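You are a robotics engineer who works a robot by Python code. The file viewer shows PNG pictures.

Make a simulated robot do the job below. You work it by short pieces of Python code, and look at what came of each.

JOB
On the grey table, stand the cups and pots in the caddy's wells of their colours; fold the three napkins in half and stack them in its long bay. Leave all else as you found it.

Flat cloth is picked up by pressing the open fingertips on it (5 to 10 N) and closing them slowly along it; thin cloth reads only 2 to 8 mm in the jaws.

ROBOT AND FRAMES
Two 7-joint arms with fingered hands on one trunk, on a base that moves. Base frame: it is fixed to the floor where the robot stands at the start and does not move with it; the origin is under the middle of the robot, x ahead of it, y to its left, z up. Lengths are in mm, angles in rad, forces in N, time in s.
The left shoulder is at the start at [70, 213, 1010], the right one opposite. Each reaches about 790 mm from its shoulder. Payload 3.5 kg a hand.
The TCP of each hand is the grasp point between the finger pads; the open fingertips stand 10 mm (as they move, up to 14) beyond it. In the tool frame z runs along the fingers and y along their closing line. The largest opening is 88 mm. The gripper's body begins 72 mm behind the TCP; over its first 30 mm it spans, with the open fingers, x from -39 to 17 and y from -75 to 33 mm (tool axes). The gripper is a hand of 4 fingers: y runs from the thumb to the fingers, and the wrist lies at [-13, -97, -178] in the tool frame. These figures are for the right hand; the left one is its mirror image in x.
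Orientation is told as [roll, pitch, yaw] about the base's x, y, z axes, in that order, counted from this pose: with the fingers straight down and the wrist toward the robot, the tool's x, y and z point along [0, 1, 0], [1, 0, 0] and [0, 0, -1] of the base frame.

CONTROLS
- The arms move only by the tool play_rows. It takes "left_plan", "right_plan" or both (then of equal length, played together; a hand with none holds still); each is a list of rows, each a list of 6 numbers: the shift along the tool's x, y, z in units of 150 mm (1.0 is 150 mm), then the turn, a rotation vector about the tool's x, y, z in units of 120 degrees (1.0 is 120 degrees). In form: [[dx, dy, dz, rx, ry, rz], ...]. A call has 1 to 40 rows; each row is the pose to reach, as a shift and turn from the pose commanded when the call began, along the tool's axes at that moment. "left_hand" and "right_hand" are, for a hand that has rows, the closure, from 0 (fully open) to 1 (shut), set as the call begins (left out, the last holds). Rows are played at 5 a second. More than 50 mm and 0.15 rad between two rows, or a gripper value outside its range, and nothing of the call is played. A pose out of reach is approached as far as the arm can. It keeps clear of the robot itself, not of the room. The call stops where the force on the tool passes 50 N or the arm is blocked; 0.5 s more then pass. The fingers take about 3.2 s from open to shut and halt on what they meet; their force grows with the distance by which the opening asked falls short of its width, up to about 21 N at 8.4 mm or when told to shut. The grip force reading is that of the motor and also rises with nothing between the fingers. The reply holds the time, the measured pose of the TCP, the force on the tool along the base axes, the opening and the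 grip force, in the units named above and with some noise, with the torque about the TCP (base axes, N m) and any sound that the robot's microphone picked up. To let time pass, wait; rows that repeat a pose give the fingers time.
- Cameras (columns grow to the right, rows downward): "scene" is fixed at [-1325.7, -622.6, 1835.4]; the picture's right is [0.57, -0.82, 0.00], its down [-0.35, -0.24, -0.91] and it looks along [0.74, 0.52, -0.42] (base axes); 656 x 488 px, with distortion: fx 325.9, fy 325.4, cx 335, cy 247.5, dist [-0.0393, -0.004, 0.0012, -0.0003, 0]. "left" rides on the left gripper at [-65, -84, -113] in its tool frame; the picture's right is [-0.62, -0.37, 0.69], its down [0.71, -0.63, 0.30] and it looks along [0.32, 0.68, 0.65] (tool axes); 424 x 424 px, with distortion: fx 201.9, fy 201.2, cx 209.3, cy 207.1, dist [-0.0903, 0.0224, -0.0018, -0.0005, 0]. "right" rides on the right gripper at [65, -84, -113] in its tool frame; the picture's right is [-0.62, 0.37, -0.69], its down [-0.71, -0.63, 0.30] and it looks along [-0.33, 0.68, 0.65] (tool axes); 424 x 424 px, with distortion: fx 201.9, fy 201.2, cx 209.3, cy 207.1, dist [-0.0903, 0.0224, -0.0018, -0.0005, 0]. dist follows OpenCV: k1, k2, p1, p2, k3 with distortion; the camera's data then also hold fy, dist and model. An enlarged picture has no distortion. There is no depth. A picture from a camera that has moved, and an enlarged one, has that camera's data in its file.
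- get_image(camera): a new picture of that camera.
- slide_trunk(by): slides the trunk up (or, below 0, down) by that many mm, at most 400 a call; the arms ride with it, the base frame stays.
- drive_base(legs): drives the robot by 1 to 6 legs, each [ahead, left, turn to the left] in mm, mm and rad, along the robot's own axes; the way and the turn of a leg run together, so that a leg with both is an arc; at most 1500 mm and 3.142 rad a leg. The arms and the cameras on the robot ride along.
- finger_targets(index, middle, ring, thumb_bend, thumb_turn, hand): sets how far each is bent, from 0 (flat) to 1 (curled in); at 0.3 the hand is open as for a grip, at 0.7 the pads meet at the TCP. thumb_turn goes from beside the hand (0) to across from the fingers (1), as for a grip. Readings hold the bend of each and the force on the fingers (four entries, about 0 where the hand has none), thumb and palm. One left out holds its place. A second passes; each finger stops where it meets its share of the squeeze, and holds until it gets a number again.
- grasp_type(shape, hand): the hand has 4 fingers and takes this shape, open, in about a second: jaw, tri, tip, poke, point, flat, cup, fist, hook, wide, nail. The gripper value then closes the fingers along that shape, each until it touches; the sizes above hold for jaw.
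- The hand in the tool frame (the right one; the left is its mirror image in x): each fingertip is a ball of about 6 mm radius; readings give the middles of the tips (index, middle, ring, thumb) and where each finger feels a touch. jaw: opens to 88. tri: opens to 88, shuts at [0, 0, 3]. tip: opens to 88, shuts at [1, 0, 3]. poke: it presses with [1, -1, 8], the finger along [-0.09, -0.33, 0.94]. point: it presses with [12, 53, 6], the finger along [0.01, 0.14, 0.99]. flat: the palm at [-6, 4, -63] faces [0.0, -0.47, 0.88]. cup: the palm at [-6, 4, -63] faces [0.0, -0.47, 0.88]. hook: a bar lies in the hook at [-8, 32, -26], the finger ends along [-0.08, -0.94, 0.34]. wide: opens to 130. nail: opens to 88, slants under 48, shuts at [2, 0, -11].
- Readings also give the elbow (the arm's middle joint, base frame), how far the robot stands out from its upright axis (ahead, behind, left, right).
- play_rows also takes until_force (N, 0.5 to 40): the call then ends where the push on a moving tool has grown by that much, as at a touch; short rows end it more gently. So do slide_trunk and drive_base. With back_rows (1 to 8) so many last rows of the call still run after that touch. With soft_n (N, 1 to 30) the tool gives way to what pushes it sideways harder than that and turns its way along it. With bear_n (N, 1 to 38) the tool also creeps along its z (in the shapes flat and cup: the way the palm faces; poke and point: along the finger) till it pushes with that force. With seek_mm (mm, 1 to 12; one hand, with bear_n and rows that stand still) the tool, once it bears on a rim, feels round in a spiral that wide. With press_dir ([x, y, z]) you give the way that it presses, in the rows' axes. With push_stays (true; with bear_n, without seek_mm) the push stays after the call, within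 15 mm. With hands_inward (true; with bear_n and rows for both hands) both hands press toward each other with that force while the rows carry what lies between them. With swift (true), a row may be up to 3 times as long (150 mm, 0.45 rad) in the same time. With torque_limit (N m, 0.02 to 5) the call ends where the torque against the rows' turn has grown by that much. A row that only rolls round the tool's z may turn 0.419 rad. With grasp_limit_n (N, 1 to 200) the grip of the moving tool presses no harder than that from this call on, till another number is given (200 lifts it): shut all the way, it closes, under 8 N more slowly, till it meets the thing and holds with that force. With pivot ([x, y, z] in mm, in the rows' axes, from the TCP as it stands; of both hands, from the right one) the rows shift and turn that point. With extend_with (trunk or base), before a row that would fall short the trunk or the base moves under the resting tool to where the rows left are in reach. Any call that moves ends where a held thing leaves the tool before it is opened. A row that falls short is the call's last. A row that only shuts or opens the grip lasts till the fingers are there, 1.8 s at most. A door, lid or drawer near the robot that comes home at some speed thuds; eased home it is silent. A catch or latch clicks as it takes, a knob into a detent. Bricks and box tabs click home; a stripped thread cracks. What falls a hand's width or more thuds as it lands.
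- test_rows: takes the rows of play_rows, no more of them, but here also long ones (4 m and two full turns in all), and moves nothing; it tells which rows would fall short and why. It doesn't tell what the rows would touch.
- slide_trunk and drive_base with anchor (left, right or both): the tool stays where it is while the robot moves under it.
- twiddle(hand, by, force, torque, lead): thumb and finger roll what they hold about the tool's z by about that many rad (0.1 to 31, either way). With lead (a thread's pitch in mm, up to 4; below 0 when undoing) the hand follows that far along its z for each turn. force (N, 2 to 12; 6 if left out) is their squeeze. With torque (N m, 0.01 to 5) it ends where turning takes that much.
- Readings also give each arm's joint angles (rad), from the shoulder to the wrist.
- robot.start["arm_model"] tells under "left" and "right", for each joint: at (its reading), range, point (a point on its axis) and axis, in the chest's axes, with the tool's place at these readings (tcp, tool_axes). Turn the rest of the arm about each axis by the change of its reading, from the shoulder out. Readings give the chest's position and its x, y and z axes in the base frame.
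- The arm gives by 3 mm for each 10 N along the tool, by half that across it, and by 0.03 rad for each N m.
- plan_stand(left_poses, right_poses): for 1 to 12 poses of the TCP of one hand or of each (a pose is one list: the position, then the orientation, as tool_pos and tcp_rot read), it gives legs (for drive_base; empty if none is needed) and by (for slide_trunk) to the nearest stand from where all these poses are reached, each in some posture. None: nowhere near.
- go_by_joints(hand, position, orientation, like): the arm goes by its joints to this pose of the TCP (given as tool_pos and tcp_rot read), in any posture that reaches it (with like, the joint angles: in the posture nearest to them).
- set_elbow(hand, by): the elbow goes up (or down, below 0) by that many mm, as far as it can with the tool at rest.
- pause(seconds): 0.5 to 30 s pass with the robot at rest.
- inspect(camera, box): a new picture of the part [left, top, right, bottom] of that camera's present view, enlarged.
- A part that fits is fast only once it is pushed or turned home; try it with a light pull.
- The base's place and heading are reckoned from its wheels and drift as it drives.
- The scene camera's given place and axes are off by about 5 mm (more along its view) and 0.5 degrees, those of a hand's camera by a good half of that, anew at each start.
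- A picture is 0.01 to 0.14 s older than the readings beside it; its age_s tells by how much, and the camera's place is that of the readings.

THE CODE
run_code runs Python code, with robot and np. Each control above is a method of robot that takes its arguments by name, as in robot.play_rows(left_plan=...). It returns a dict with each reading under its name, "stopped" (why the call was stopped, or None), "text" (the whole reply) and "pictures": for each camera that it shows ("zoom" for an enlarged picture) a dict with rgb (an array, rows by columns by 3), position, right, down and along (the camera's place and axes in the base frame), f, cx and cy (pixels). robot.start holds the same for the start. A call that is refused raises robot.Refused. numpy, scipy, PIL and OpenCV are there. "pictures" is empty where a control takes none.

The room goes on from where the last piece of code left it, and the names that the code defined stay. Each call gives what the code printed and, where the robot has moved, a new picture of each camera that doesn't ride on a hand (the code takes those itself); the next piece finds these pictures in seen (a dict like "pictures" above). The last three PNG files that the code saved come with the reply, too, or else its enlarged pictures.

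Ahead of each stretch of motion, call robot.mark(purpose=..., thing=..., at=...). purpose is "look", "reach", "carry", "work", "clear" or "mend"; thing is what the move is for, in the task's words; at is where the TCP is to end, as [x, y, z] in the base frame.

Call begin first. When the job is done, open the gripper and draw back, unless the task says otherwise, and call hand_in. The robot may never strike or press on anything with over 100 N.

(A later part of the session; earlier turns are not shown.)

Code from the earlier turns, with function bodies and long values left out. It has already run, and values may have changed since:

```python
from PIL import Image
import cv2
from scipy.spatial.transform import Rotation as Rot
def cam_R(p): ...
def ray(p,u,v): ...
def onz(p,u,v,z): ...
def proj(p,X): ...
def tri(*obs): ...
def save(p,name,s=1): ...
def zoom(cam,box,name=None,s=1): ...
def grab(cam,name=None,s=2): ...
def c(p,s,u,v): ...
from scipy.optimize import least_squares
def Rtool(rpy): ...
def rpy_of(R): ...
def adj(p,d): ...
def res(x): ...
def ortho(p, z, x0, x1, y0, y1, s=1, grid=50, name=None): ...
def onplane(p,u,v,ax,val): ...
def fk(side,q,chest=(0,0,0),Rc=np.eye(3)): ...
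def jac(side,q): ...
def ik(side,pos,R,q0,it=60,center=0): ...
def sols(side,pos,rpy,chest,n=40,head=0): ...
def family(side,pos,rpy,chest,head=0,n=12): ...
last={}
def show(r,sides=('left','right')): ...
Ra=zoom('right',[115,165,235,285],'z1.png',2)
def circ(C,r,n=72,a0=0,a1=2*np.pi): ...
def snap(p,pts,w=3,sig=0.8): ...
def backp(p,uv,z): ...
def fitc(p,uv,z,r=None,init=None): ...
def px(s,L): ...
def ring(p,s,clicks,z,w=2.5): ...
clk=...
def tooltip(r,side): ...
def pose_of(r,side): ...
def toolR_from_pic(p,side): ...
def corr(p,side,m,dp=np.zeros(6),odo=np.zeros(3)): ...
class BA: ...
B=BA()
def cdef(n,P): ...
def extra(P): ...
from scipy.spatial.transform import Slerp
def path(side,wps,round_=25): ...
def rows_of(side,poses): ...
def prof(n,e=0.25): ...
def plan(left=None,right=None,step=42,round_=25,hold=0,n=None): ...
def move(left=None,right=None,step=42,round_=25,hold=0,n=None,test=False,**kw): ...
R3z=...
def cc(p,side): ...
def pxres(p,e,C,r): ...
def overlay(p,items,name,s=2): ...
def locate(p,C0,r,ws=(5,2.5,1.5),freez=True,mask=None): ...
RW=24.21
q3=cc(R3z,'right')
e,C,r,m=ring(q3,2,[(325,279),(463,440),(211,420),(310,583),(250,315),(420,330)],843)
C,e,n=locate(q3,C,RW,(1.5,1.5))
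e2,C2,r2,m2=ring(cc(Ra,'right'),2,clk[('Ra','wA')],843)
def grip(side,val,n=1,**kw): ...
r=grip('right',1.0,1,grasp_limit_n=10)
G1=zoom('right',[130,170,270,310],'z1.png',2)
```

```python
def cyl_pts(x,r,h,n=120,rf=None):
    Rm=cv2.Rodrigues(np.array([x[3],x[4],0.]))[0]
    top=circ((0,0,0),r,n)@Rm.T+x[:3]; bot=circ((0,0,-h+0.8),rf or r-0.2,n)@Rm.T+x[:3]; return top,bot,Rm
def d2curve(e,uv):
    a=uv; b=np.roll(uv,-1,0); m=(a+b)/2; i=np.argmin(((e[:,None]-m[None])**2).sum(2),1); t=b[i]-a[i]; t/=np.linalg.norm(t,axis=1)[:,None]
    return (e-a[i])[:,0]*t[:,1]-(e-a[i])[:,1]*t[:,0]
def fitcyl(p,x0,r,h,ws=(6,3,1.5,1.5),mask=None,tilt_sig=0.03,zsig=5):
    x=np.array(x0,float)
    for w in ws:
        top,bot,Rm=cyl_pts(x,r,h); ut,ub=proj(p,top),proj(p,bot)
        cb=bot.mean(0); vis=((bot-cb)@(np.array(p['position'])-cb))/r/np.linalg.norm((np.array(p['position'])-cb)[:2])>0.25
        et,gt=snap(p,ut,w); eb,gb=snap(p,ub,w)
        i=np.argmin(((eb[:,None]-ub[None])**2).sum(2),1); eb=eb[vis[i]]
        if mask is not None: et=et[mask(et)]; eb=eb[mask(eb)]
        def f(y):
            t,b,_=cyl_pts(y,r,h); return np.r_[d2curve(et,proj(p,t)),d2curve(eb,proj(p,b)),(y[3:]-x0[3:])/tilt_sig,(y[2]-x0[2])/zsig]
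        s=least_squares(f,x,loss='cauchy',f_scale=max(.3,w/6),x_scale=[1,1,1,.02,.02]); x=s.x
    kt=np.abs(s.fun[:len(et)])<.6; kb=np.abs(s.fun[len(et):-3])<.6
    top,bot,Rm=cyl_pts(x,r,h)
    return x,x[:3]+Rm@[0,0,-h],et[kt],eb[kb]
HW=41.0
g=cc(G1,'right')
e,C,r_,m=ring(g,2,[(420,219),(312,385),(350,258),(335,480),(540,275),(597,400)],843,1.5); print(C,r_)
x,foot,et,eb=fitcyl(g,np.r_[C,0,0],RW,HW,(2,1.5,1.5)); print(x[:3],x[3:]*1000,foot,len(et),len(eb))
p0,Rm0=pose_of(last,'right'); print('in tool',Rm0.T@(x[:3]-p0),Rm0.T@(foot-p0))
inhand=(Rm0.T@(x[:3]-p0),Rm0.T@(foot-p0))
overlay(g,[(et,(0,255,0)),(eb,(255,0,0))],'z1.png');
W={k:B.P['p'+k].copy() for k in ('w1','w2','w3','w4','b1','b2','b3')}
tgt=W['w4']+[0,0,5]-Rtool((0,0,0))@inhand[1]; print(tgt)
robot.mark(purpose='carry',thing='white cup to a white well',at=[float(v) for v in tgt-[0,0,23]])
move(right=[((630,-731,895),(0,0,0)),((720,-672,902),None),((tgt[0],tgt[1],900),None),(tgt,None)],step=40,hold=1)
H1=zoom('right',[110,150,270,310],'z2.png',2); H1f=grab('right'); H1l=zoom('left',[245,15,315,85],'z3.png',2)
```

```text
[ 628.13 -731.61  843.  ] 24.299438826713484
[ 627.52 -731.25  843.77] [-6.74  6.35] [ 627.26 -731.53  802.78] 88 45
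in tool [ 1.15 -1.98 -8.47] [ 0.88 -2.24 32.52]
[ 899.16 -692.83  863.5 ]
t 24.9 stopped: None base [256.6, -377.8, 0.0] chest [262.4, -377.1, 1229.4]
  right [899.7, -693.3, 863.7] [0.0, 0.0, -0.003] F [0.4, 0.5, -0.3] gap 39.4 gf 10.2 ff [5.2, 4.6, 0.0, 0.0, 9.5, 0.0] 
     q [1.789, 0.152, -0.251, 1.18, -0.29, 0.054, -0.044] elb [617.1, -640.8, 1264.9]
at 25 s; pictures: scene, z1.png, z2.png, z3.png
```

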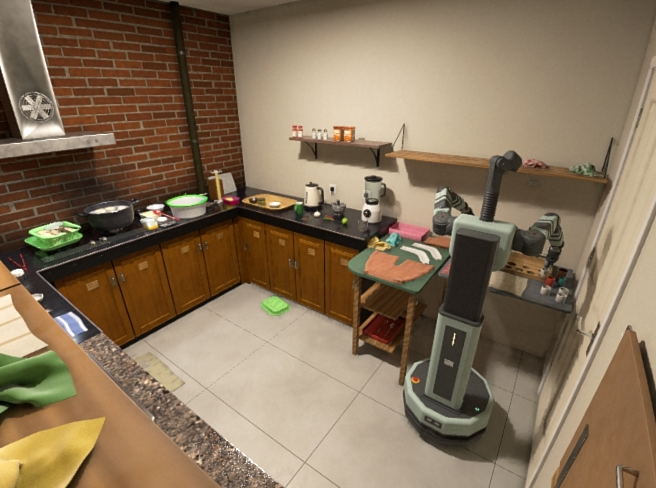

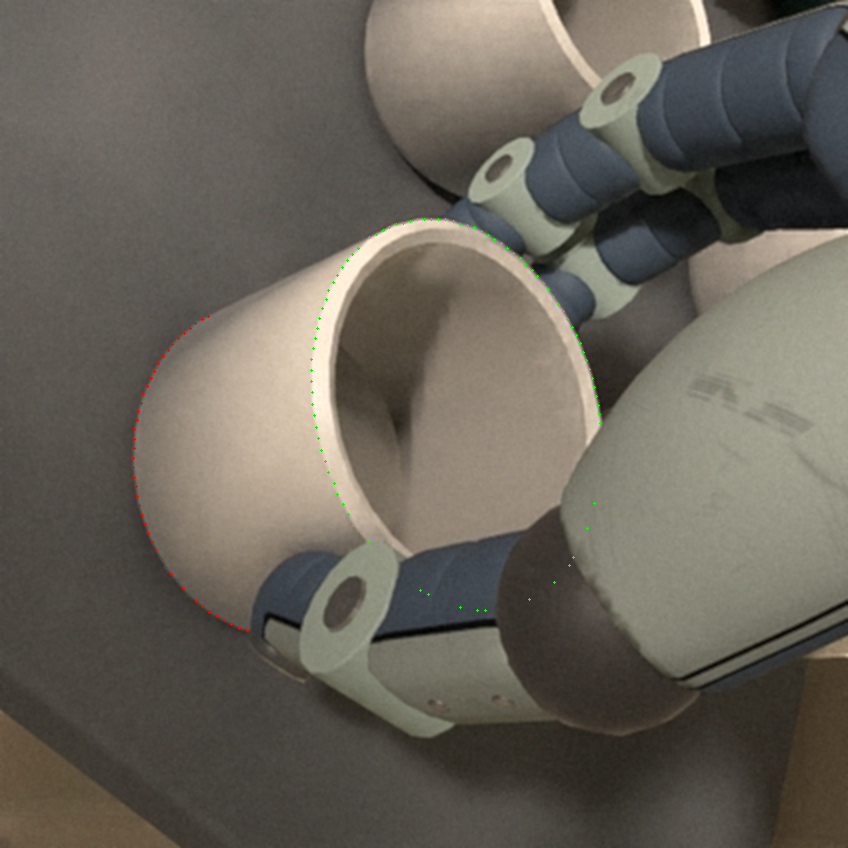

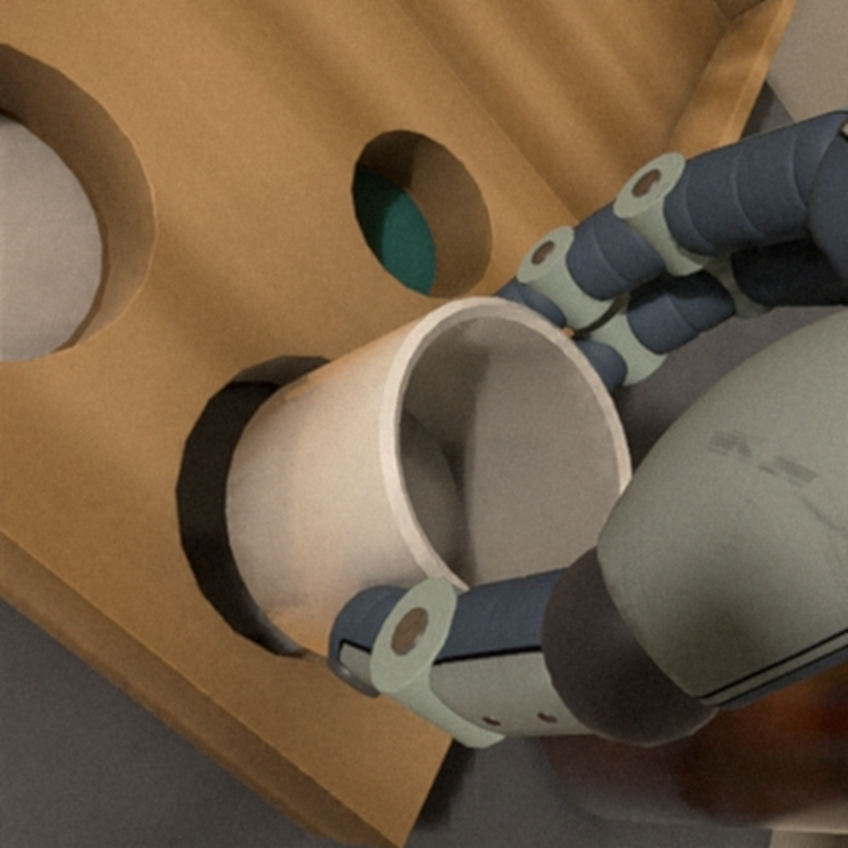

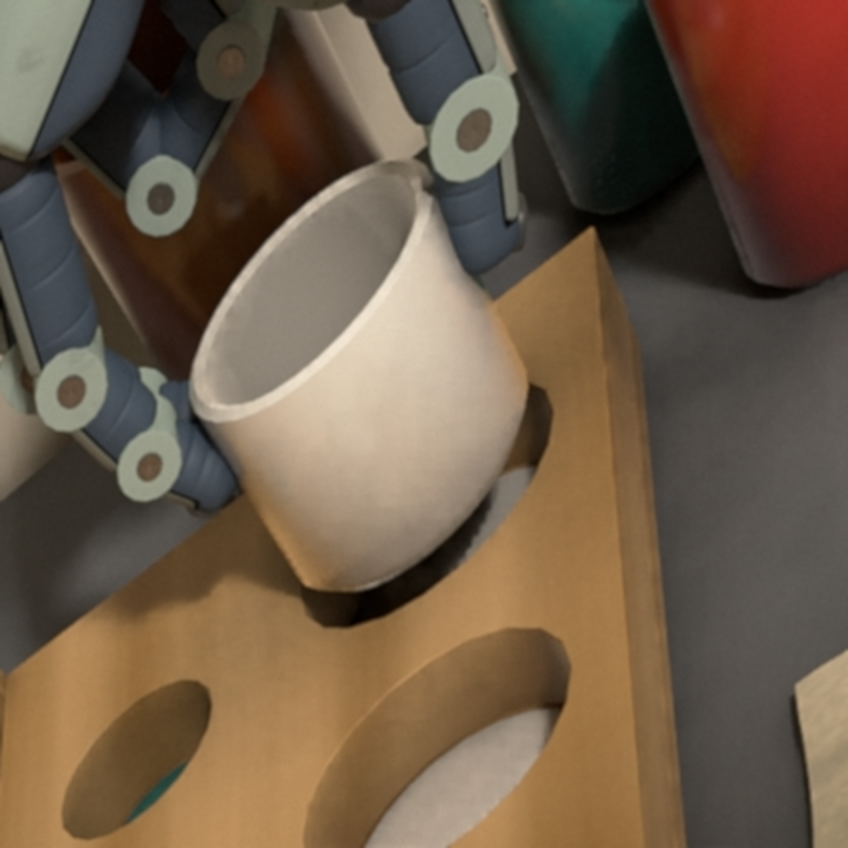

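```python
RWELL={k:B.P['rwell'][0 if k[0]=='w' else int(k[1])] for k in W}
def fitcaddy(ps,wells,piv,ws=(9,5,2.5,1.5),x0=None,dark=None):
    x=np.zeros(6) if x0 is None else np.array(x0,float); piv=np.array(piv,float)
    def model(y,k): return (circ(W[k],RWELL[k],90)-piv)@cv2.Rodrigues(y[3:]/1000)[0].T+piv+y[:3]
    for w in ws:
        ed=[]
        for p in ps:
            H_,W_=p['rgb'].shape[:2]
            for k in wells:
                X=model(x,k)
                if (((X-p['position'])@p['along'])<20).any(): continue
                e,g=snap(p,proj(p,X),w*min(1,p['f']/500))
                if len(e)==0: continue
                ok=(e[:,0]>3)&(e[:,0]<W_-4)&(e[:,1]>3)&(e[:,1]<H_-4)&(g>0.5)
                if ok.sum()>8: ed.append((p,k,e[ok]))
        f=lambda y:np.concatenate([d2curve(e,proj(p,model(y,k))) for p,k,e in ed]+[y[3:]/4])
        s=least_squares(f,x,loss='cauchy',f_scale=max(.35,w/6)); x=s.x
    i=0; out=[]
    for p,k,e in ed: ok=np.abs(s.fun[i:i+len(e)])<.8; i+=len(e); out.append((p,k,e[ok]))
    return x,out
H1w=zoom('right',[0,20,260,280]); H1lw=zoom('left',[215,25,325,175])
a,b=cc(H1,'right'),cc(H1w,'right')
xc,ed=fitcaddy([a,b],list(W),W['w4']); print('caddy offset (right cam)',xc,[(k,len(e)) for p,k,e in ed])
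p0,Rm0=pose_of(last,'right')
x,foot,et,eb=fitcyl(a,np.r_[p0+Rm0@inhand[0],0,0],RW,HW,(3,1.5,1.5)); print('cup',x[:3],x[3:]*1000,foot,len(et),len(eb)); print('in tool',Rm0.T@(foot-p0))
print('RIGHT cam: well-foot',W['w4']+xc[:3]-foot)
overlay(a,[(et,(0,255,0)),(eb,(255,0,0))]+[(e,(0,255,255)) for p,k,e in ed if p is a],'z1.png');
overlay(b,[(e,(0,255,255)) for p,k,e in ed if p is b],'z2.png');
al,bl=cc(H1l,'left'),cc(H1lw,'left')
xl,edl=fitcaddy([bl],list(W),W['w4'],ws=(12,6,3,1.5)); xl,edl=fitcaddy([al,bl],list(W),W['w4'],ws=(3,1.5),x0=xl);print('caddy offset (left cam)',xl,[(k,len(e)) for p,k,e in edl])
x2,foot2,et2,eb2=fitcyl(al,np.r_[x[:3]-xc[:3]+xl[:3],x[3:]],RW,HW,(5,3,1.5),tilt_sig=0.01,zsig=0.5); print('LEFT cam: well-foot',W['w4']+xl[:3]-foot2,x2[3:]*1000)
overlay(al,[(et2,(0,255,0)),(eb2,(255,0,0))]+[(e,(0,255,255)) for p,k,e in edl if p is al],'z3.png');
```

```text
caddy offset (right cam) [-0.17  3.66  1.05  3.96 -5.87  1.32] [('w3', 30), ('w4', 42), ('b3', 69), ('w2', 40), ('w3', 79), ('w4', 45), ('b1', 45), ('b2', 67), ('b3', 76)]
cup [ 898.06 -692.35  872.34] [-17.19   9.75] [ 897.66 -693.05  831.35] 89 46
in tool [ 0.24 -2.05 32.35]
RIGHT cam: well-foot [-0.9   4.77 -4.32]
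caddy offset (left cam) [-2.54 -2.95  2.7   5.1  -6.7  -3.95] [('w3', 64), ('w4', 55), ('b3', 80), ('w1', 90), ('w2', 90), ('w3', 88), ('w4', 60), ('b1', 89), ('b2', 90), ('b3', 90)]
LEFT cam: well-foot [-0.23  1.97 -6.24] [-25.77   1.19]
at 25 s; pictures: z1.png, z2.png, z3.png
```

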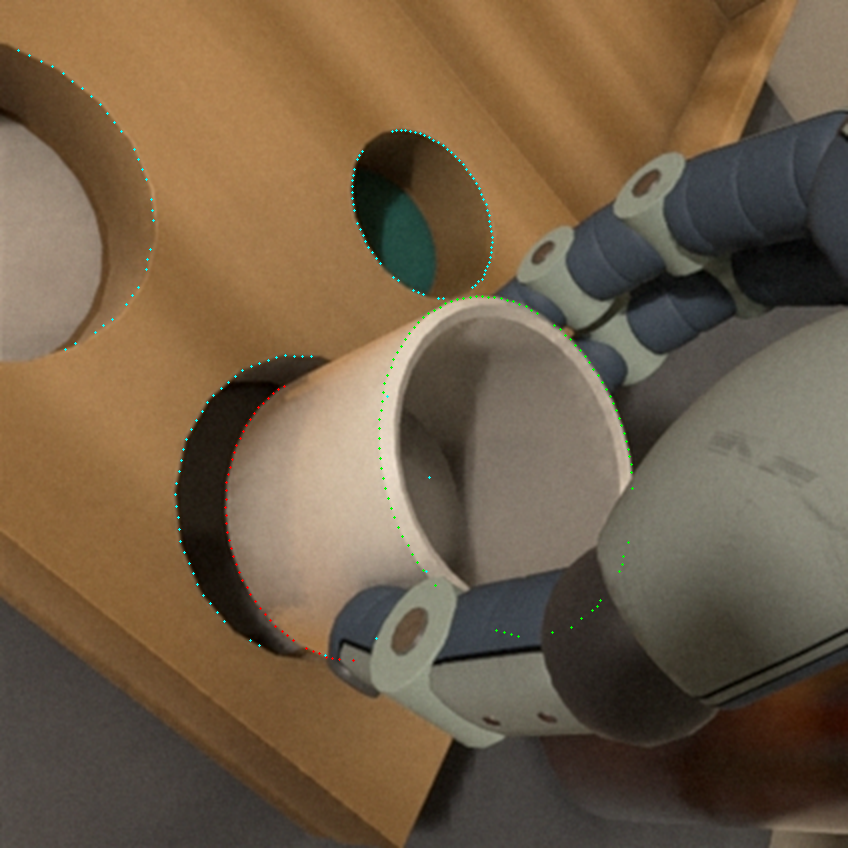

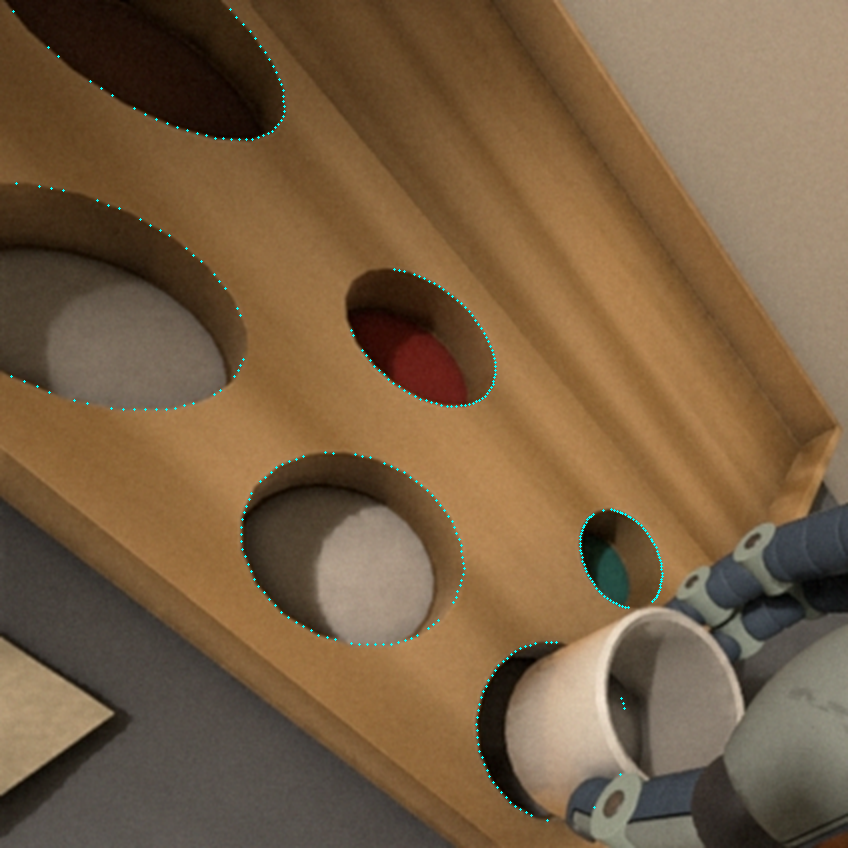

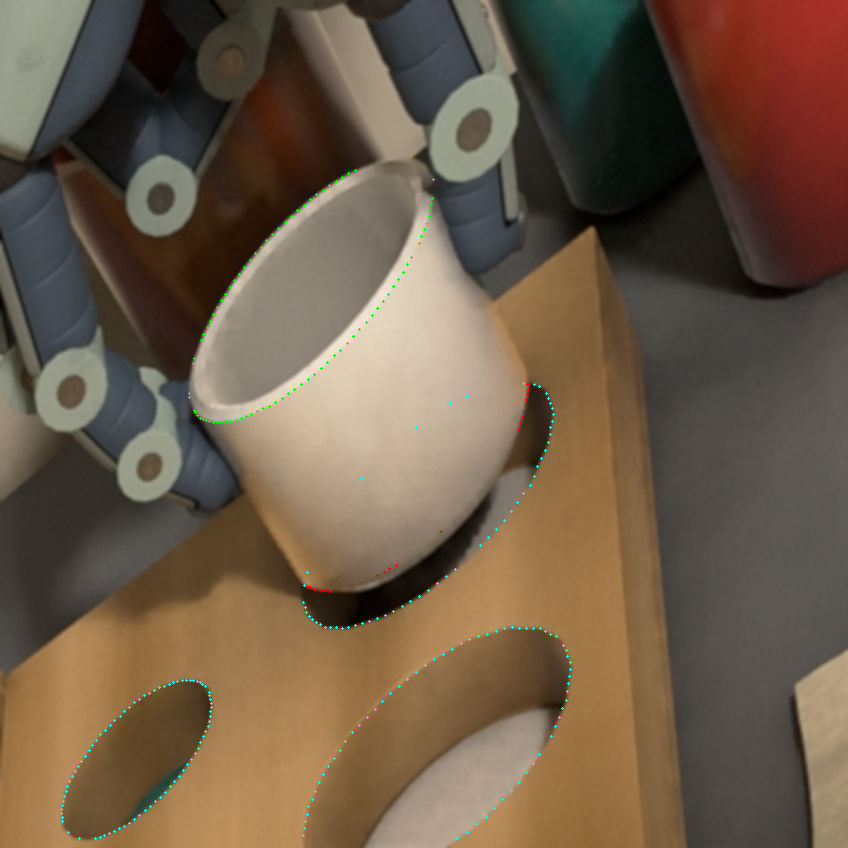

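```python
def tomodel(p,x,piv):
    Rm=cv2.Rodrigues(x[3:]/1000)[0]; q=dict(p); q['position']=Rm.T@(np.array(p['position'])-piv-x[:3])+piv
    for k in ('right','down','along'): q[k]=Rm.T@p[k]
    return q
am,alm=tomodel(a,xc,W['w4']),tomodel(al,xl,W['w4'])
ebl=px(2,[(303,586),(335,592),(370,586),(405,570),(440,546),(475,510),(505,463),(522,420),(527,385)])
etl=px(2,[(191,385),(205,330),(250,260),(320,195),(385,161),(215,421),(260,411),(320,368),(385,290),(420,225)])
def f(y):
    t,b_,_=cyl_pts(y[:5],y[5],y[6],rf=y[5]-y[7]); return np.r_[d2curve(et,proj(am,t)),d2curve(eb,proj(am,b_)),d2curve(etl,proj(alm,t)),d2curve(ebl,proj(alm,b_)),(y[7]-.2)/.3]
s=least_squares(f,np.r_[x[:3]-xc[:3],0,0,RW,HW,.2],loss='cauchy',f_scale=1,x_scale=[1,1,1,.02,.02,1,1,1]); y=s.x
print(y[:3],y[3:5]*1000,y[5:],s.fun[-20:]); ft=y[:3]+cv2.Rodrigues(np.r_[y[3:5],0])[0]@[0,0,-y[6]]; print(W['w4']-ft)
```

```text
[ 898.6  -695.95  871.16] [-22.43  12.33] [24.23 41.28  0.16] [ 1.   -1.13 -1.95 -0.83  0.02  1.3   0.17  0.5   2.34  2.67 -0.61 -0.08
 -2.26 -3.83 -4.96 -4.54 -2.43 -0.44  0.35 -0.13]
[-1.17  4.92 -3.92]
at 25 s; pictures: none, as the robot has not moved
```

```python
def rel(side,d,n=2,hold=0,drot=None,**kw):
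    p0,Rm0=pose_of(last,side); d=np.array(d,float); rv=np.zeros(3) if drot is None else np.array(drot,float)
    rows=[[float(v) for v in np.r_[Rm0.T@(d*u)/150,Rm0.T@rv*u/np.radians(120)]] for u in [(i+1)/n for i in range(n)]+[1]*hold]
    return show(robot.play_rows(**{side+'_plan':rows},**kw),[side])
def offset(well,r,h,x0=None,wells=None,name='z1.png',ws=(3,1.5,1.5),wsc=(9,5,2.5,1.5)):
    global xc,inhand
    a=cc(zoom('right',[110,150,270,310] if h<50 else [90,140,280,330]),'right'); b=cc(zoom('right',[0,20,300,320]),'right')
    xc,ed=fitcaddy([a,b],wells or list(W),W[well],x0=x0,ws=wsc)
    p0,Rm0=pose_of(last,'right')
    tl=np.cross([0,0,1],Rm0@(inhand[0]-inhand[1])/h)
    x,foot,et,eb=fitcyl(a,np.r_[p0+Rm0@inhand[0],tl[:2]],r,h,ws,zsig=.7)
    inhand=(Rm0.T@(x[:3]-p0),Rm0.T@(foot-p0)); d=W[well]+xc[:3]-foot
    print('caddy',xc,[(k,len(e)) for p,k,e in ed],'\ncup tilt',x[3:]*1000,'n',len(et),len(eb),'foot in tool',inhand[1],'\nwell-foot',d)
    overlay(a,[(et,(0,255,0)),(eb,(255,0,0))]+[(e,(0,255,255)) for p,k,e in ed if p is a],name)
    return d
rel('right',(-1.1,4.8,-2),2,1)
d=offset('w4',RW,HW,x0=xc)
```

```text
t 25.5 stopped: None base [256.6, -377.8, 0.0] chest [262.3, -376.9, 1229.4]
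  right [898.2, -688.8, 861.7] [-0.002, 0.0, -0.002] F [0.1, 0.2, -0.8] gap 39.4 gf 10.2 ff [5.3, 4.7, 0.1, 0.1, 9.6, 0.1] 
     q [1.789, 0.143, -0.248, 1.192, -0.283, 0.066, -0.04] elb [617.0, -638.0, 1265.1]
caddy [ 0.11  3.99  1.03  4.46 -6.24  2.95] [('w3', 28), ('w4', 40), ('b3', 65), ('w2', 47), ('w3', 81), ('w4', 38), ('b1', 48), ('b2', 76), ('b3', 73)] 
cup tilt [-17.58   9.15] n 89 45 foot in tool [ 0.64 -2.14 32.37] 
well-foot [ 0.97  0.27 -2.31]
at 26 s; pictures: scene, z1.png
```

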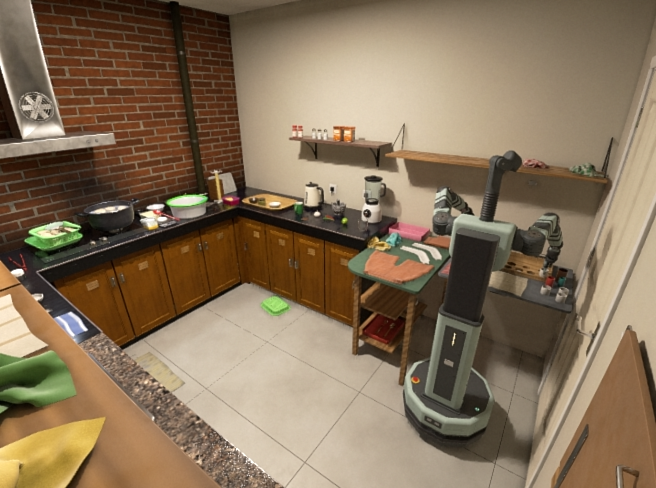

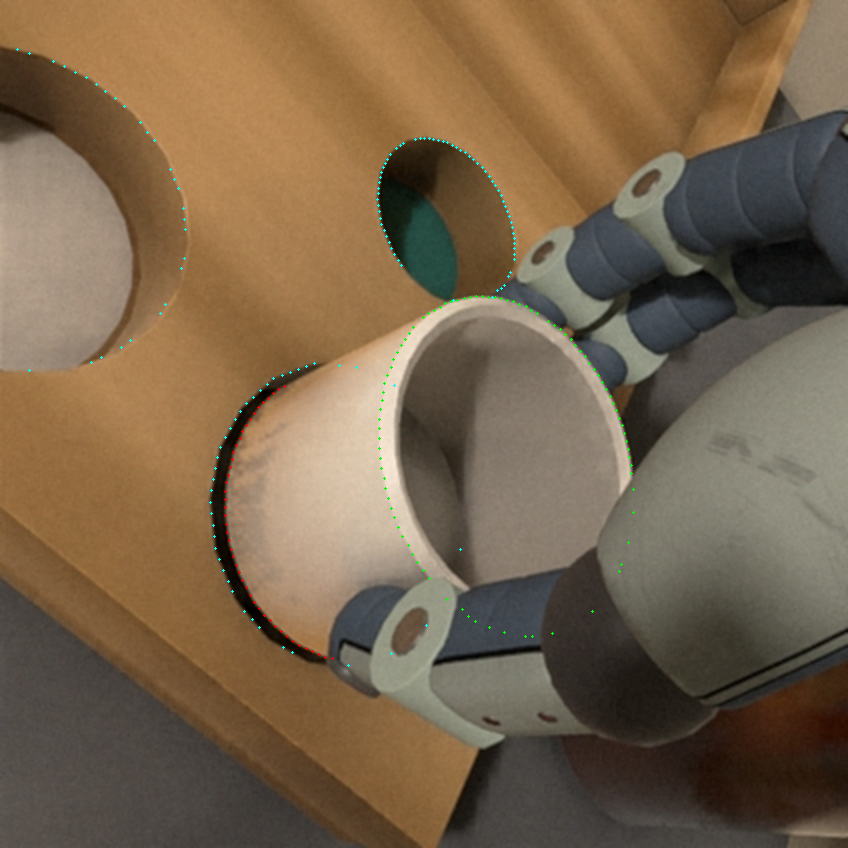

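```python
def insert(d,depth=24,f=4,side='right'):
    p0,Rm0=pose_of(last,side); zs=[0.4]+list(np.arange(3,depth-d[2]+0.1,3.0))
    rows=[[float(v) for v in np.r_[Rm0.T@np.array([d[0],d[1],-z])/150,0,0,0]] for z in zs]
    r=show(robot.play_rows(**{side+'_plan':rows},until_force=f),[side]); print('sank below the wood by',round(p0[2]+d[2]-r[side+'_tool_pos'][2],1)); return r
r=insert([0.8,0.3,-2.3],depth=22)
zoom('right',[110,150,270,310],'z1.png',2); zoom('left',[245,15,315,85],'z2.png',2);
```

```text
t 27.9 stopped: stopped in row 9 (right hand): the force on the tool changed by as much as was asked; the commanded pose now lies on the row's line, as far along as the tool got base [256.6, -377.8, 0.0] chest [261.6, -376.9, 1229.5]
  right [900.1, -688.6, 844.6] [0.0, -0.002, -0.002] F [0.3, 0.1, 1.2] gap 39.1 gf 10.2 ff [5.4, 4.3, 0.1, 0.1, 9.6, 0.0] 
     q [1.73, 0.148, -0.236, 1.131, -0.274, 0.066, -0.033] elb [619.0, -639.9, 1248.0]
sank below the wood by 14.8
at 28 s; pictures: scene, z1.png, z2.png
```

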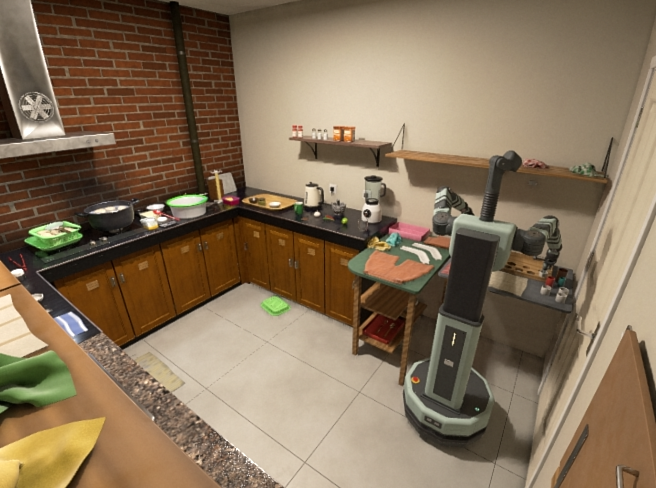

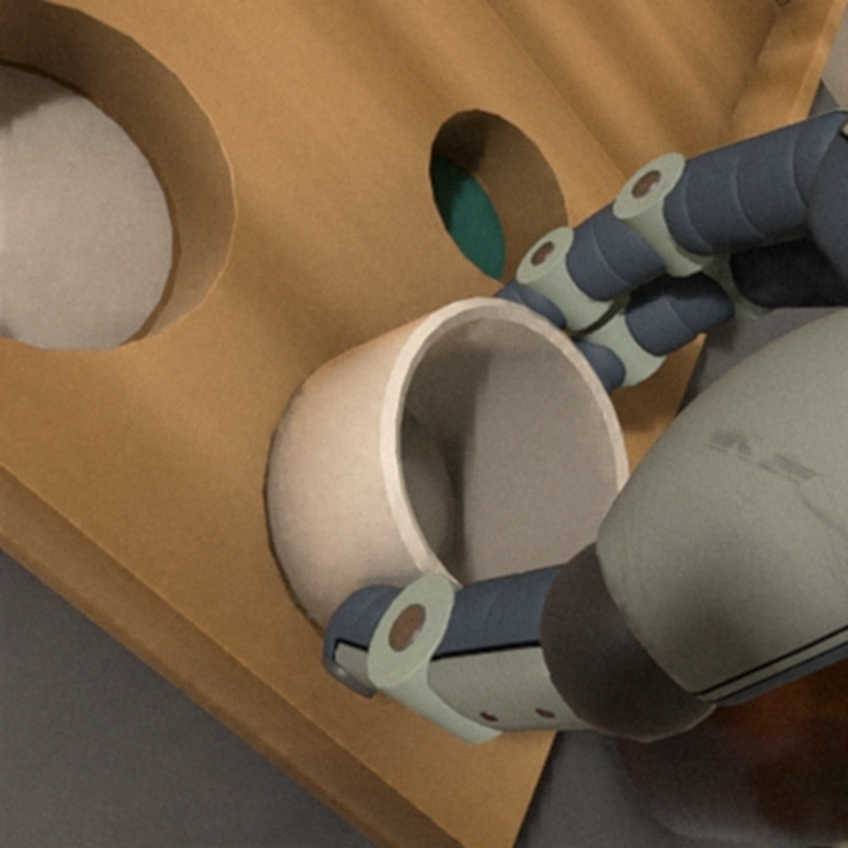

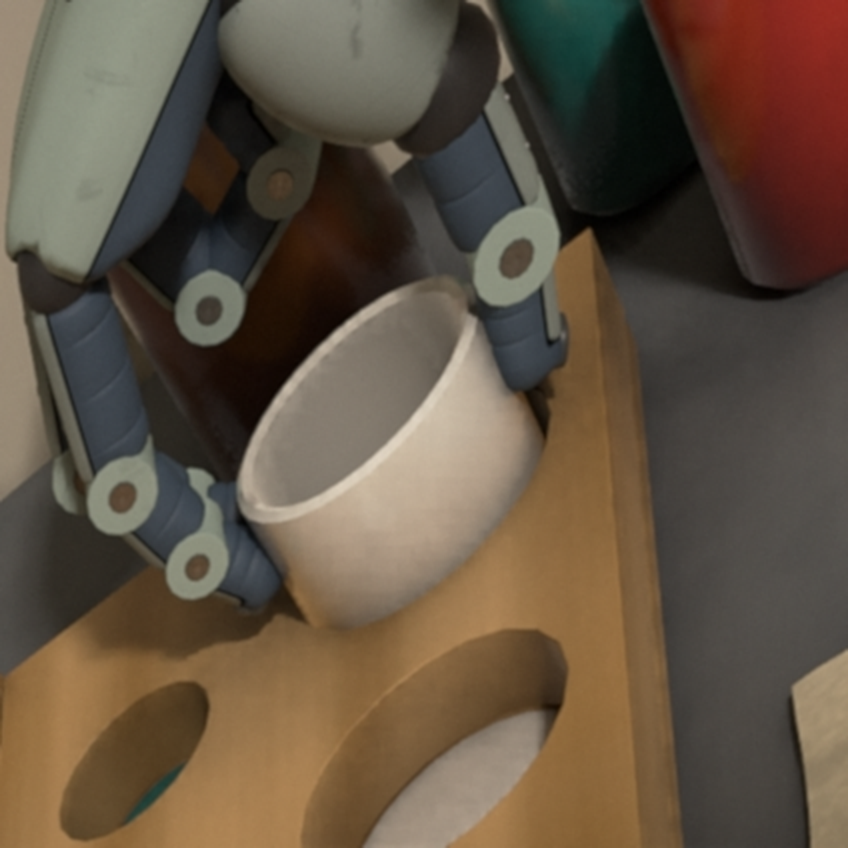

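```python
a=cc(zoom('right',[110,150,270,310]),'right'); b=cc(zoom('right',[0,20,300,320]),'right')
xc,ed=fitcaddy([a,b],list(W),W['w4'],x0=xc); print(xc)
am=tomodel(a,xc,W['w4'])
e=px(2,[(171,250),(160,180),(115,118),(50,78),(150,320)])
for dz in (13,15,16,17,18,20): print(dz,np.linalg.norm(backp(am,e,826-dz)[:,:2]-W['w3'][:2],axis=1))
p0,Rm0=pose_of(last,'right'); x,foot,et,eb=fitcyl(a,np.r_[p0+Rm0@inhand[0],-.01,.01],RW,HW,(3,1.5),mask=lambda e:e[:,0]>180,zsig=1,tilt_sig=.01); print('rim over wood',x[2]-W['w4'][2]-xc[2],x[3:])
```

```text
[ 0.5   3.67  0.76  8.86 -1.64 10.  ]
13 [21.88 21.5  21.26 21.23 23.83]
15 [22.74 22.8  22.72 22.54 24.11]
16 [23.19 23.46 23.44 23.2  24.28]
17 [23.65 24.12 24.17 23.86 24.46]
18 [24.12 24.78 24.9  24.52 24.65]
20 [25.08 26.11 26.35 25.86 25.06]
rim over wood 25.879774425312675 [ 0. -0.]
at 28 s; pictures: 068_zoom.png, 069_zoom.png
```

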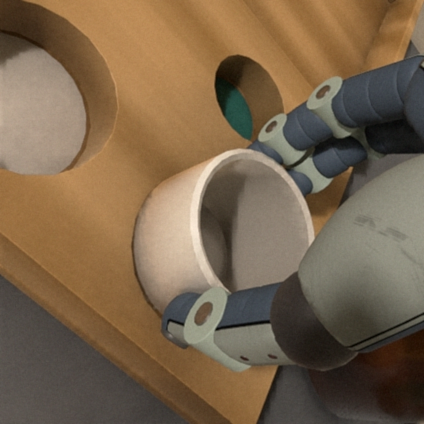

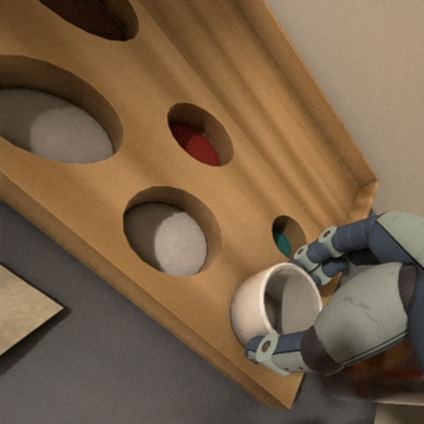

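```python
def sim(side,wps,q=None,start=None,n=20,verbose=True):
    sv=dict(last)
    if start is not None: last[side+'_tool_pos'],last[side+'_tcp_rot']=start
    at,Ln=path(side,wps); last.update(sv)
    ch=np.array(last['chest position']); Rc=np.array(last['chest axes']).T; q=np.array(q if q is not None else last[side+'_joint angles']); el=[];mm=9
    for u in np.linspace(0,1,n+1)[1:]:
        p,Rm=at(u*Ln); q,e,pts,mg=ik(side,Rc.T@(p-ch),Rc.T@Rm,q,20); el.append(Rc@pts[3]+ch); mm=min(mm,mg)
    el=np.array(el)
    if verbose: print('sim q',q,'err',round(e,4),'elbow',el[-1].round(),'y range',el[:,1].min().round(),el[:,1].max().round(),'zmax',el[:,2].max().round(),'margin',round(mm,2))
    return q
sim('right',[((630,-731,895),(0,0,0)),((720,-672,902),None),((899,-693,900),None),((899,-693,863),None)],q=[1.908,0.504,-0.471,2.114,-0.819,0.686,-0.932],start=([629.5,-732.4,835.3],[0,0,0]))
for yaw in (0,-.3,-.5):
    sim('right',[((899,-690,900),(0,0,0)),((746,-808,890),(0,0,yaw)),((746,-808,836),None)])
    sim('right',[((899,-690,900),(0,0,0)),((670,-803,890),(0,0,yaw)),((670,-803,836),None)])
R4=grab('right','z1.png'); Sw=zoom('scene',[520,190,640,340],'z2.png',1.7)
```

```text
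sim q [ 1.77  0.15 -0.26  1.16 -0.3   0.05 -0.03] err 0.0 elbow [ 621. -639. 1261.] y range -738.0 -627.0 zmax 1362.0 margin 0.28
sim q [ 1.85  0.46 -0.46  1.57 -0.63  0.33 -0.48] err 0.0 elbow [ 587. -729. 1276.] y range -729.0 -637.0 zmax 1324.0 margin 0.55
sim q [ 1.9   0.54 -0.54  1.82 -0.78  0.46 -0.75] err 0.0 elbow [ 570. -753. 1286.] y range -753.0 -637.0 zmax 1338.0 margin 0.55
sim q [ 1.89  0.38 -0.4   1.67 -0.36  0.44 -0.14] err 0.0 elbow [ 595. -708. 1288.] y range -708.0 -637.0 zmax 1335.0 margin 0.55
sim q [ 1.93  0.47 -0.48  1.92 -0.52  0.63 -0.37] err 0.0 elbow [ 581. -732. 1297.] y range -732.0 -637.0 zmax 1348.0 margin 0.49
sim q [ 1.9   0.33 -0.34  1.7  -0.14  0.46  0.14] err 0.0 elbow [ 601. -692. 1292.] y range -692.0 -637.0 zmax 1339.0 margin 0.55
sim q [ 1.94  0.39 -0.41  1.96 -0.27  0.68 -0.02] err 0.0 elbow [ 590. -711. 1302.] y range -711.0 -637.0 zmax 1353.0 margin 0.46
at 28 s; pictures: z1.png, z2.png
```

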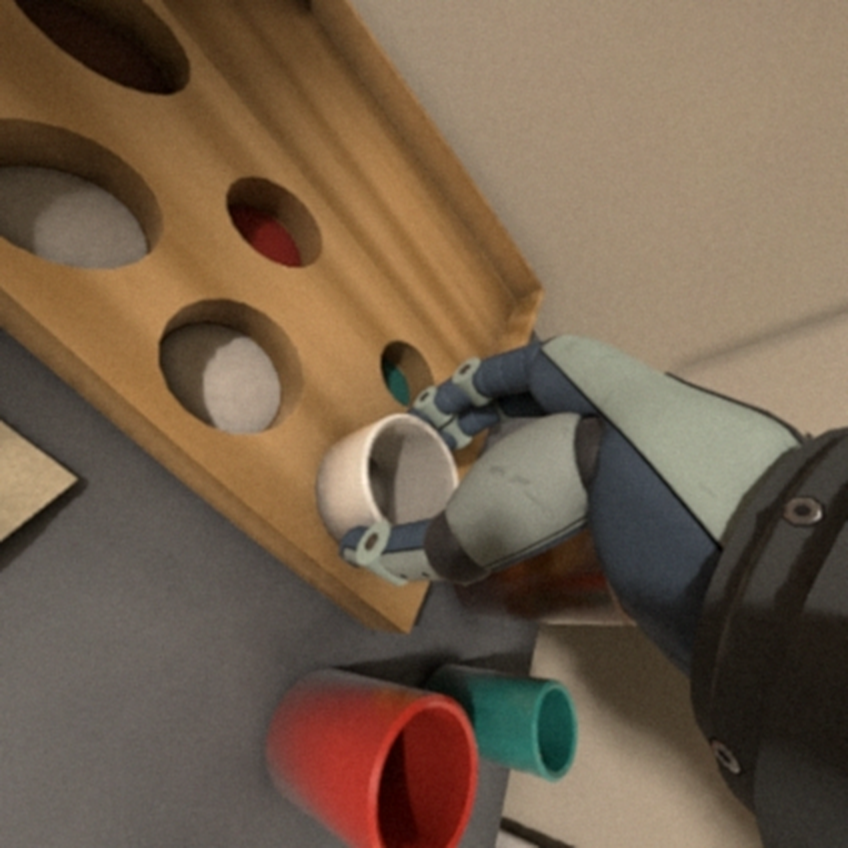

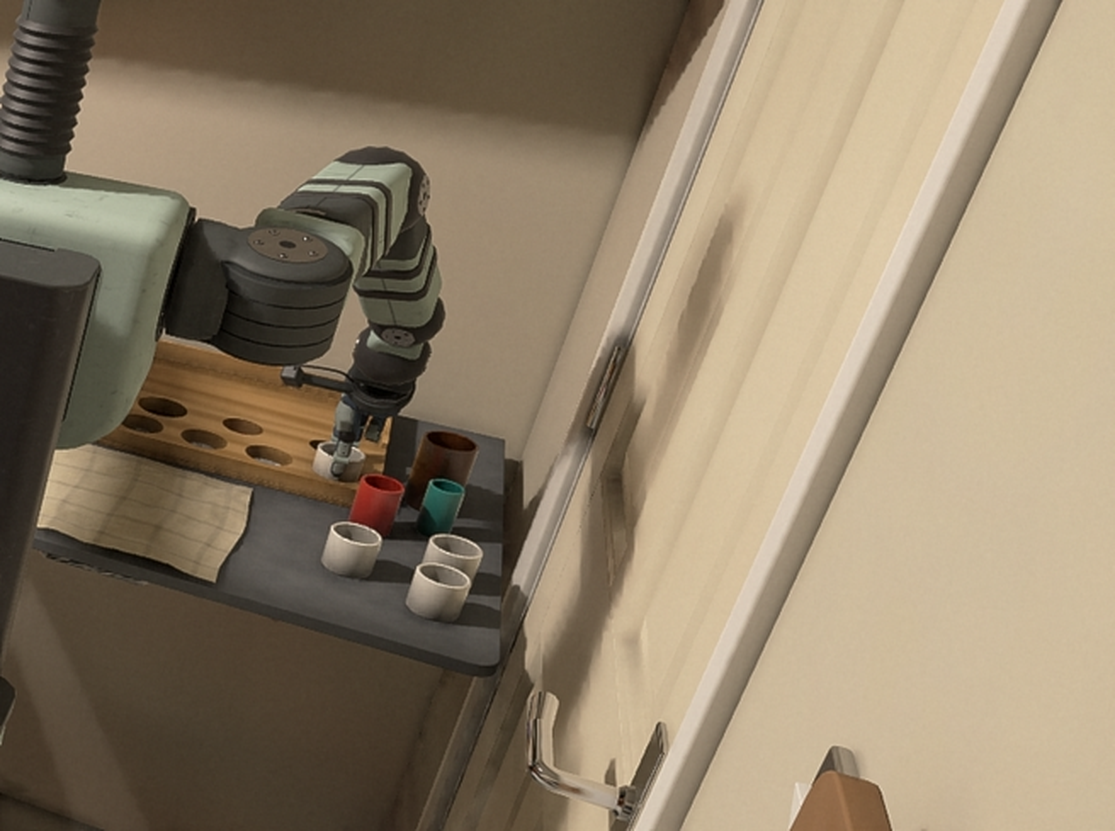

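```python
robot.mark(purpose='clear',thing='white cup in its well',at=[900,-689,895])
grip('right',0.28,1)
robot.mark(purpose='reach',thing='second white cup',at=[713,-721,836])
move(right=[((900,-688,897),(0,0,0)),((800,-690,900),None),((714,-720,895),None),((714,-720,866),None)],step=42,hold=1)
def findcup(C0,r,h,name='z1.png',box=[110,160,270,320],ws=(8,4,2,1.5,1.5)):
    p=cc(zoom('right',box),'right'); x,foot,et,eb=fitcyl(p,np.r_[C0,0,0],r,h,ws,tilt_sig=.003,zsig=2)
    print('cup rim',x[:3],'n',len(et),len(eb)); overlay(p,[(et,(0,255,0)),(eb,(255,0,0))],name); return x[:3]
C=findcup([713,-721.5,843.5],RW,HW)
pl=cc(zoom('left',[245,15,315,85],'z2.png',2),'left'); plm=tomodel(pl,xl,W['w4'])
overlay(plm,[(circ(W['w4']+[0,0,23.5],RW),(0,255,0)),(circ(W['w3'],25.2),(0,255,255))],'z2.png');
```

```text
t 29.4 stopped: None base [256.6, -377.8, 0.0] chest [262.0, -377.1, 1229.5]
  right [899.4, -687.7, 844.0] [0.0, 0.0, -0.002] F [0.3, 0.2, 0.2] gap 65.5 gf 0.0 ff [0.0, 0.1, 0.0, 0.0, 0.0, 0.1] 
     q [1.731, 0.147, -0.234, 1.136, -0.274, 0.07, -0.033] elb [618.9, -639.2, 1248.1]
     tips [[8.0, 36.7, 4.5], [-7.8, 37.2, 3.7], [-21.3, -5.8, -47.0], [1.0, -38.8, 3.3]]
t 31.5 stopped: None base [256.6, -377.8, 0.0] chest [262.0, -377.4, 1229.5]
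  right [714.2, -720.6, 865.4] [-0.004, 0.0, -0.004] F [0.4, 0.1, 0.4] gap 65.5 gf 0.0 ff [0.1, 0.0, 0.0, 0.0, 0.0, 0.1] 
     q [2.018, 0.278, -0.421, 1.976, -0.55, 0.552, -0.492] elb [591.9, -681.0, 1326.8]
cup rim [ 714.98 -720.87  842.66] n 72 51
at 32 s; pictures: scene, z1.png, z2.png
```

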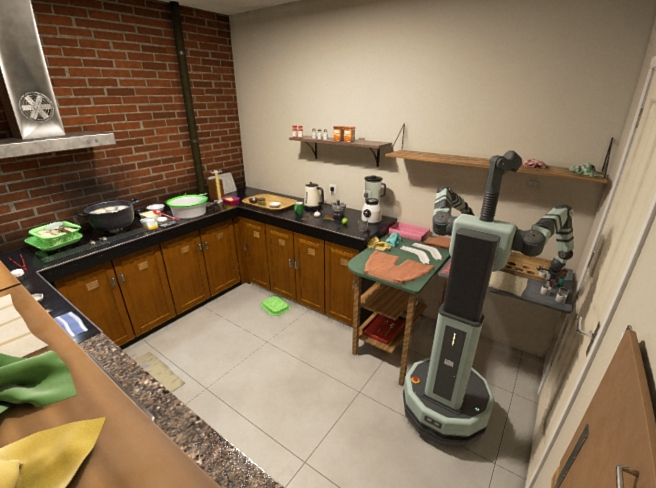

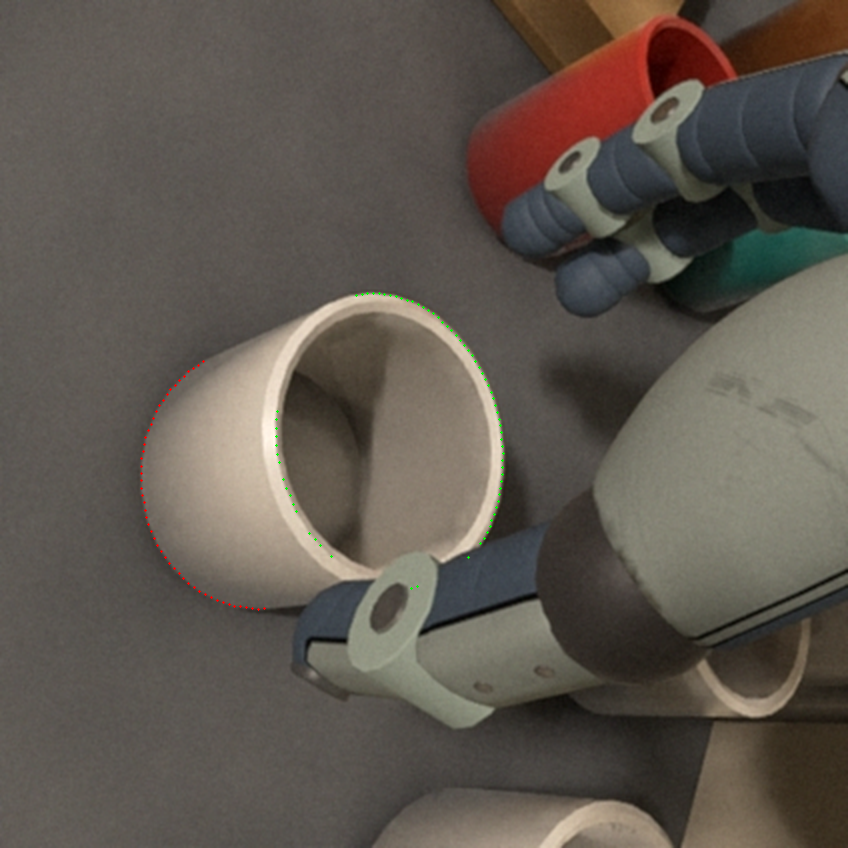

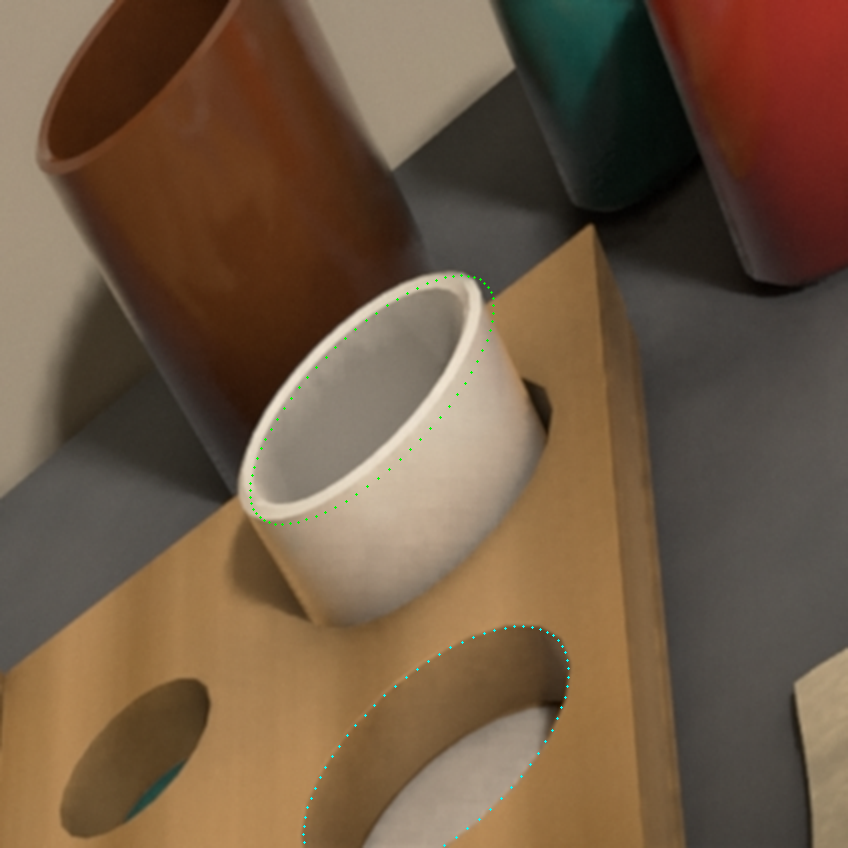

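```python
def pick(C,r,h,yaw=0,below=7.5,force=10,close=0.32):
    global inhand
    Rz=Rot.from_euler('z',yaw).as_matrix(); tgt=np.array(C)+Rz@[1.5,0,-below]
    move(right=[(tgt,(0,0,yaw))],step=16,right_hand=close)
    r_=grip('right',1.0,1,grasp_limit_n=force)
    g=cc(zoom('right',[110,150,270,310] if h<50 else [90,140,280,330]),'right')
    x,foot,et,eb=fitcyl(g,np.r_[C,0,0],r,h,(6,3,1.5,1.5),tilt_sig=.01,zsig=.5)
    p0,Rm0=pose_of(last,'right'); inhand=(Rm0.T@(x[:3]-p0),Rm0.T@(foot-p0)); print('in hand',inhand,'tilt',x[3:]*1000,len(et),len(eb))
    overlay(g,[(et,(0,255,0)),(eb,(255,0,0))],'z2.png')
    return r_['right_gripper_force']>force*.7 and abs(r_['right_finger_gap']-(2*r-8))<6
def carry(well,via,off,thing,zc=900,hov=4,yaw=0):
    p0,_=pose_of(last,'right'); tgt=W[well]+off+[0,0,hov]-Rtool((0,0,yaw))@inhand[1]
    robot.mark(purpose='carry',thing=thing,at=[float(v) for v in tgt-[0,0,hov+15]])
    return move(right=[((p0[0],p0[1],zc-4),None)]+[((v[0],v[1],zc),(0,0,yaw)) for v in via]+[((tgt[0],tgt[1],zc),(0,0,yaw)),(tgt,None)],step=40,hold=1)
if pick(C,RW,HW):
    carry('w3',[(790,-655)],np.array([0,3.8,1]),'second white cup to a white well')
    d=offset('w3',RW,HW,x0=[0,3.8,1,4,-6,2],wells=['w1','w2','w3','b1','b2','b3'])
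```

```text
t 32.6 stopped: None base [256.6, -377.8, 0.0] chest [261.4, -377.6, 1229.4]
  right [715.4, -720.6, 835.0] [0.002, -0.002, 0.003] F [0.5, 0.3, 0.4] gap 59.3 gf 0.1 ff [0.0, 0.0, 0.0, 0.0, 0.0, 0.0] 
     q [1.911, 0.298, -0.38, 1.894, -0.552, 0.579, -0.49] elb [599.0, -685.9, 1297.2]
t 34.3 stopped: None base [256.6, -377.8, 0.0] chest [261.4, -377.3, 1229.4]
  right [715.4, -720.4, 835.3] [0.0, -0.002, 0.003] F [0.2, 0.1, 0.4] gap 41.0 gf 9.9 ff [4.7, 4.1, 0.0, 0.0, 8.9, 0.1] 
     q [1.911, 0.298, -0.38, 1.894, -0.552, 0.579, -0.489] elb [599.0, -685.9, 1297.2]
     tips [[6.9, 26.8, 3.4], [-6.9, 24.5, 2.8], [-21.0, -6.3, -51.5], [0.1, -27.5, 1.5]]
in hand (array([ 1.11,  0.31, -9.06]), array([ 1.44,  0.1 , 31.94])) tilt [8.06 2.92] 85 47
t 36.8 stopped: None base [256.6, -377.8, 0.0] chest [262.1, -376.7, 1229.3]
  right [897.2, -619.4, 863.4] [0.005, 0.0, -0.005] F [0.7, 0.1, -0.9] gap 40.8 gf 10.1 ff [4.9, 4.1, 0.0, 0.0, 9.0, 0.0] 
     q [1.829, 0.017, -0.159, 1.281, -0.154, 0.105, 0.037] elb [619.9, -599.0, 1277.0]
caddy [-0.3   4.14  1.48  6.44 -3.66  3.11] [('w2', 31), ('w3', 46), ('b2', 50), ('b3', 26), ('w1', 44), ('w2', 85), ('w3', 42), ('b1', 86), ('b2', 85), ('b3', 20)] 
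cup tilt [28.37  5.89] n 87 43 foot in tool [ 1.84  0.08 31.92] 
well-foot [-1.35 -0.19 -4.04]
at 37 s; pictures: scene, z2.png, z1.png
```

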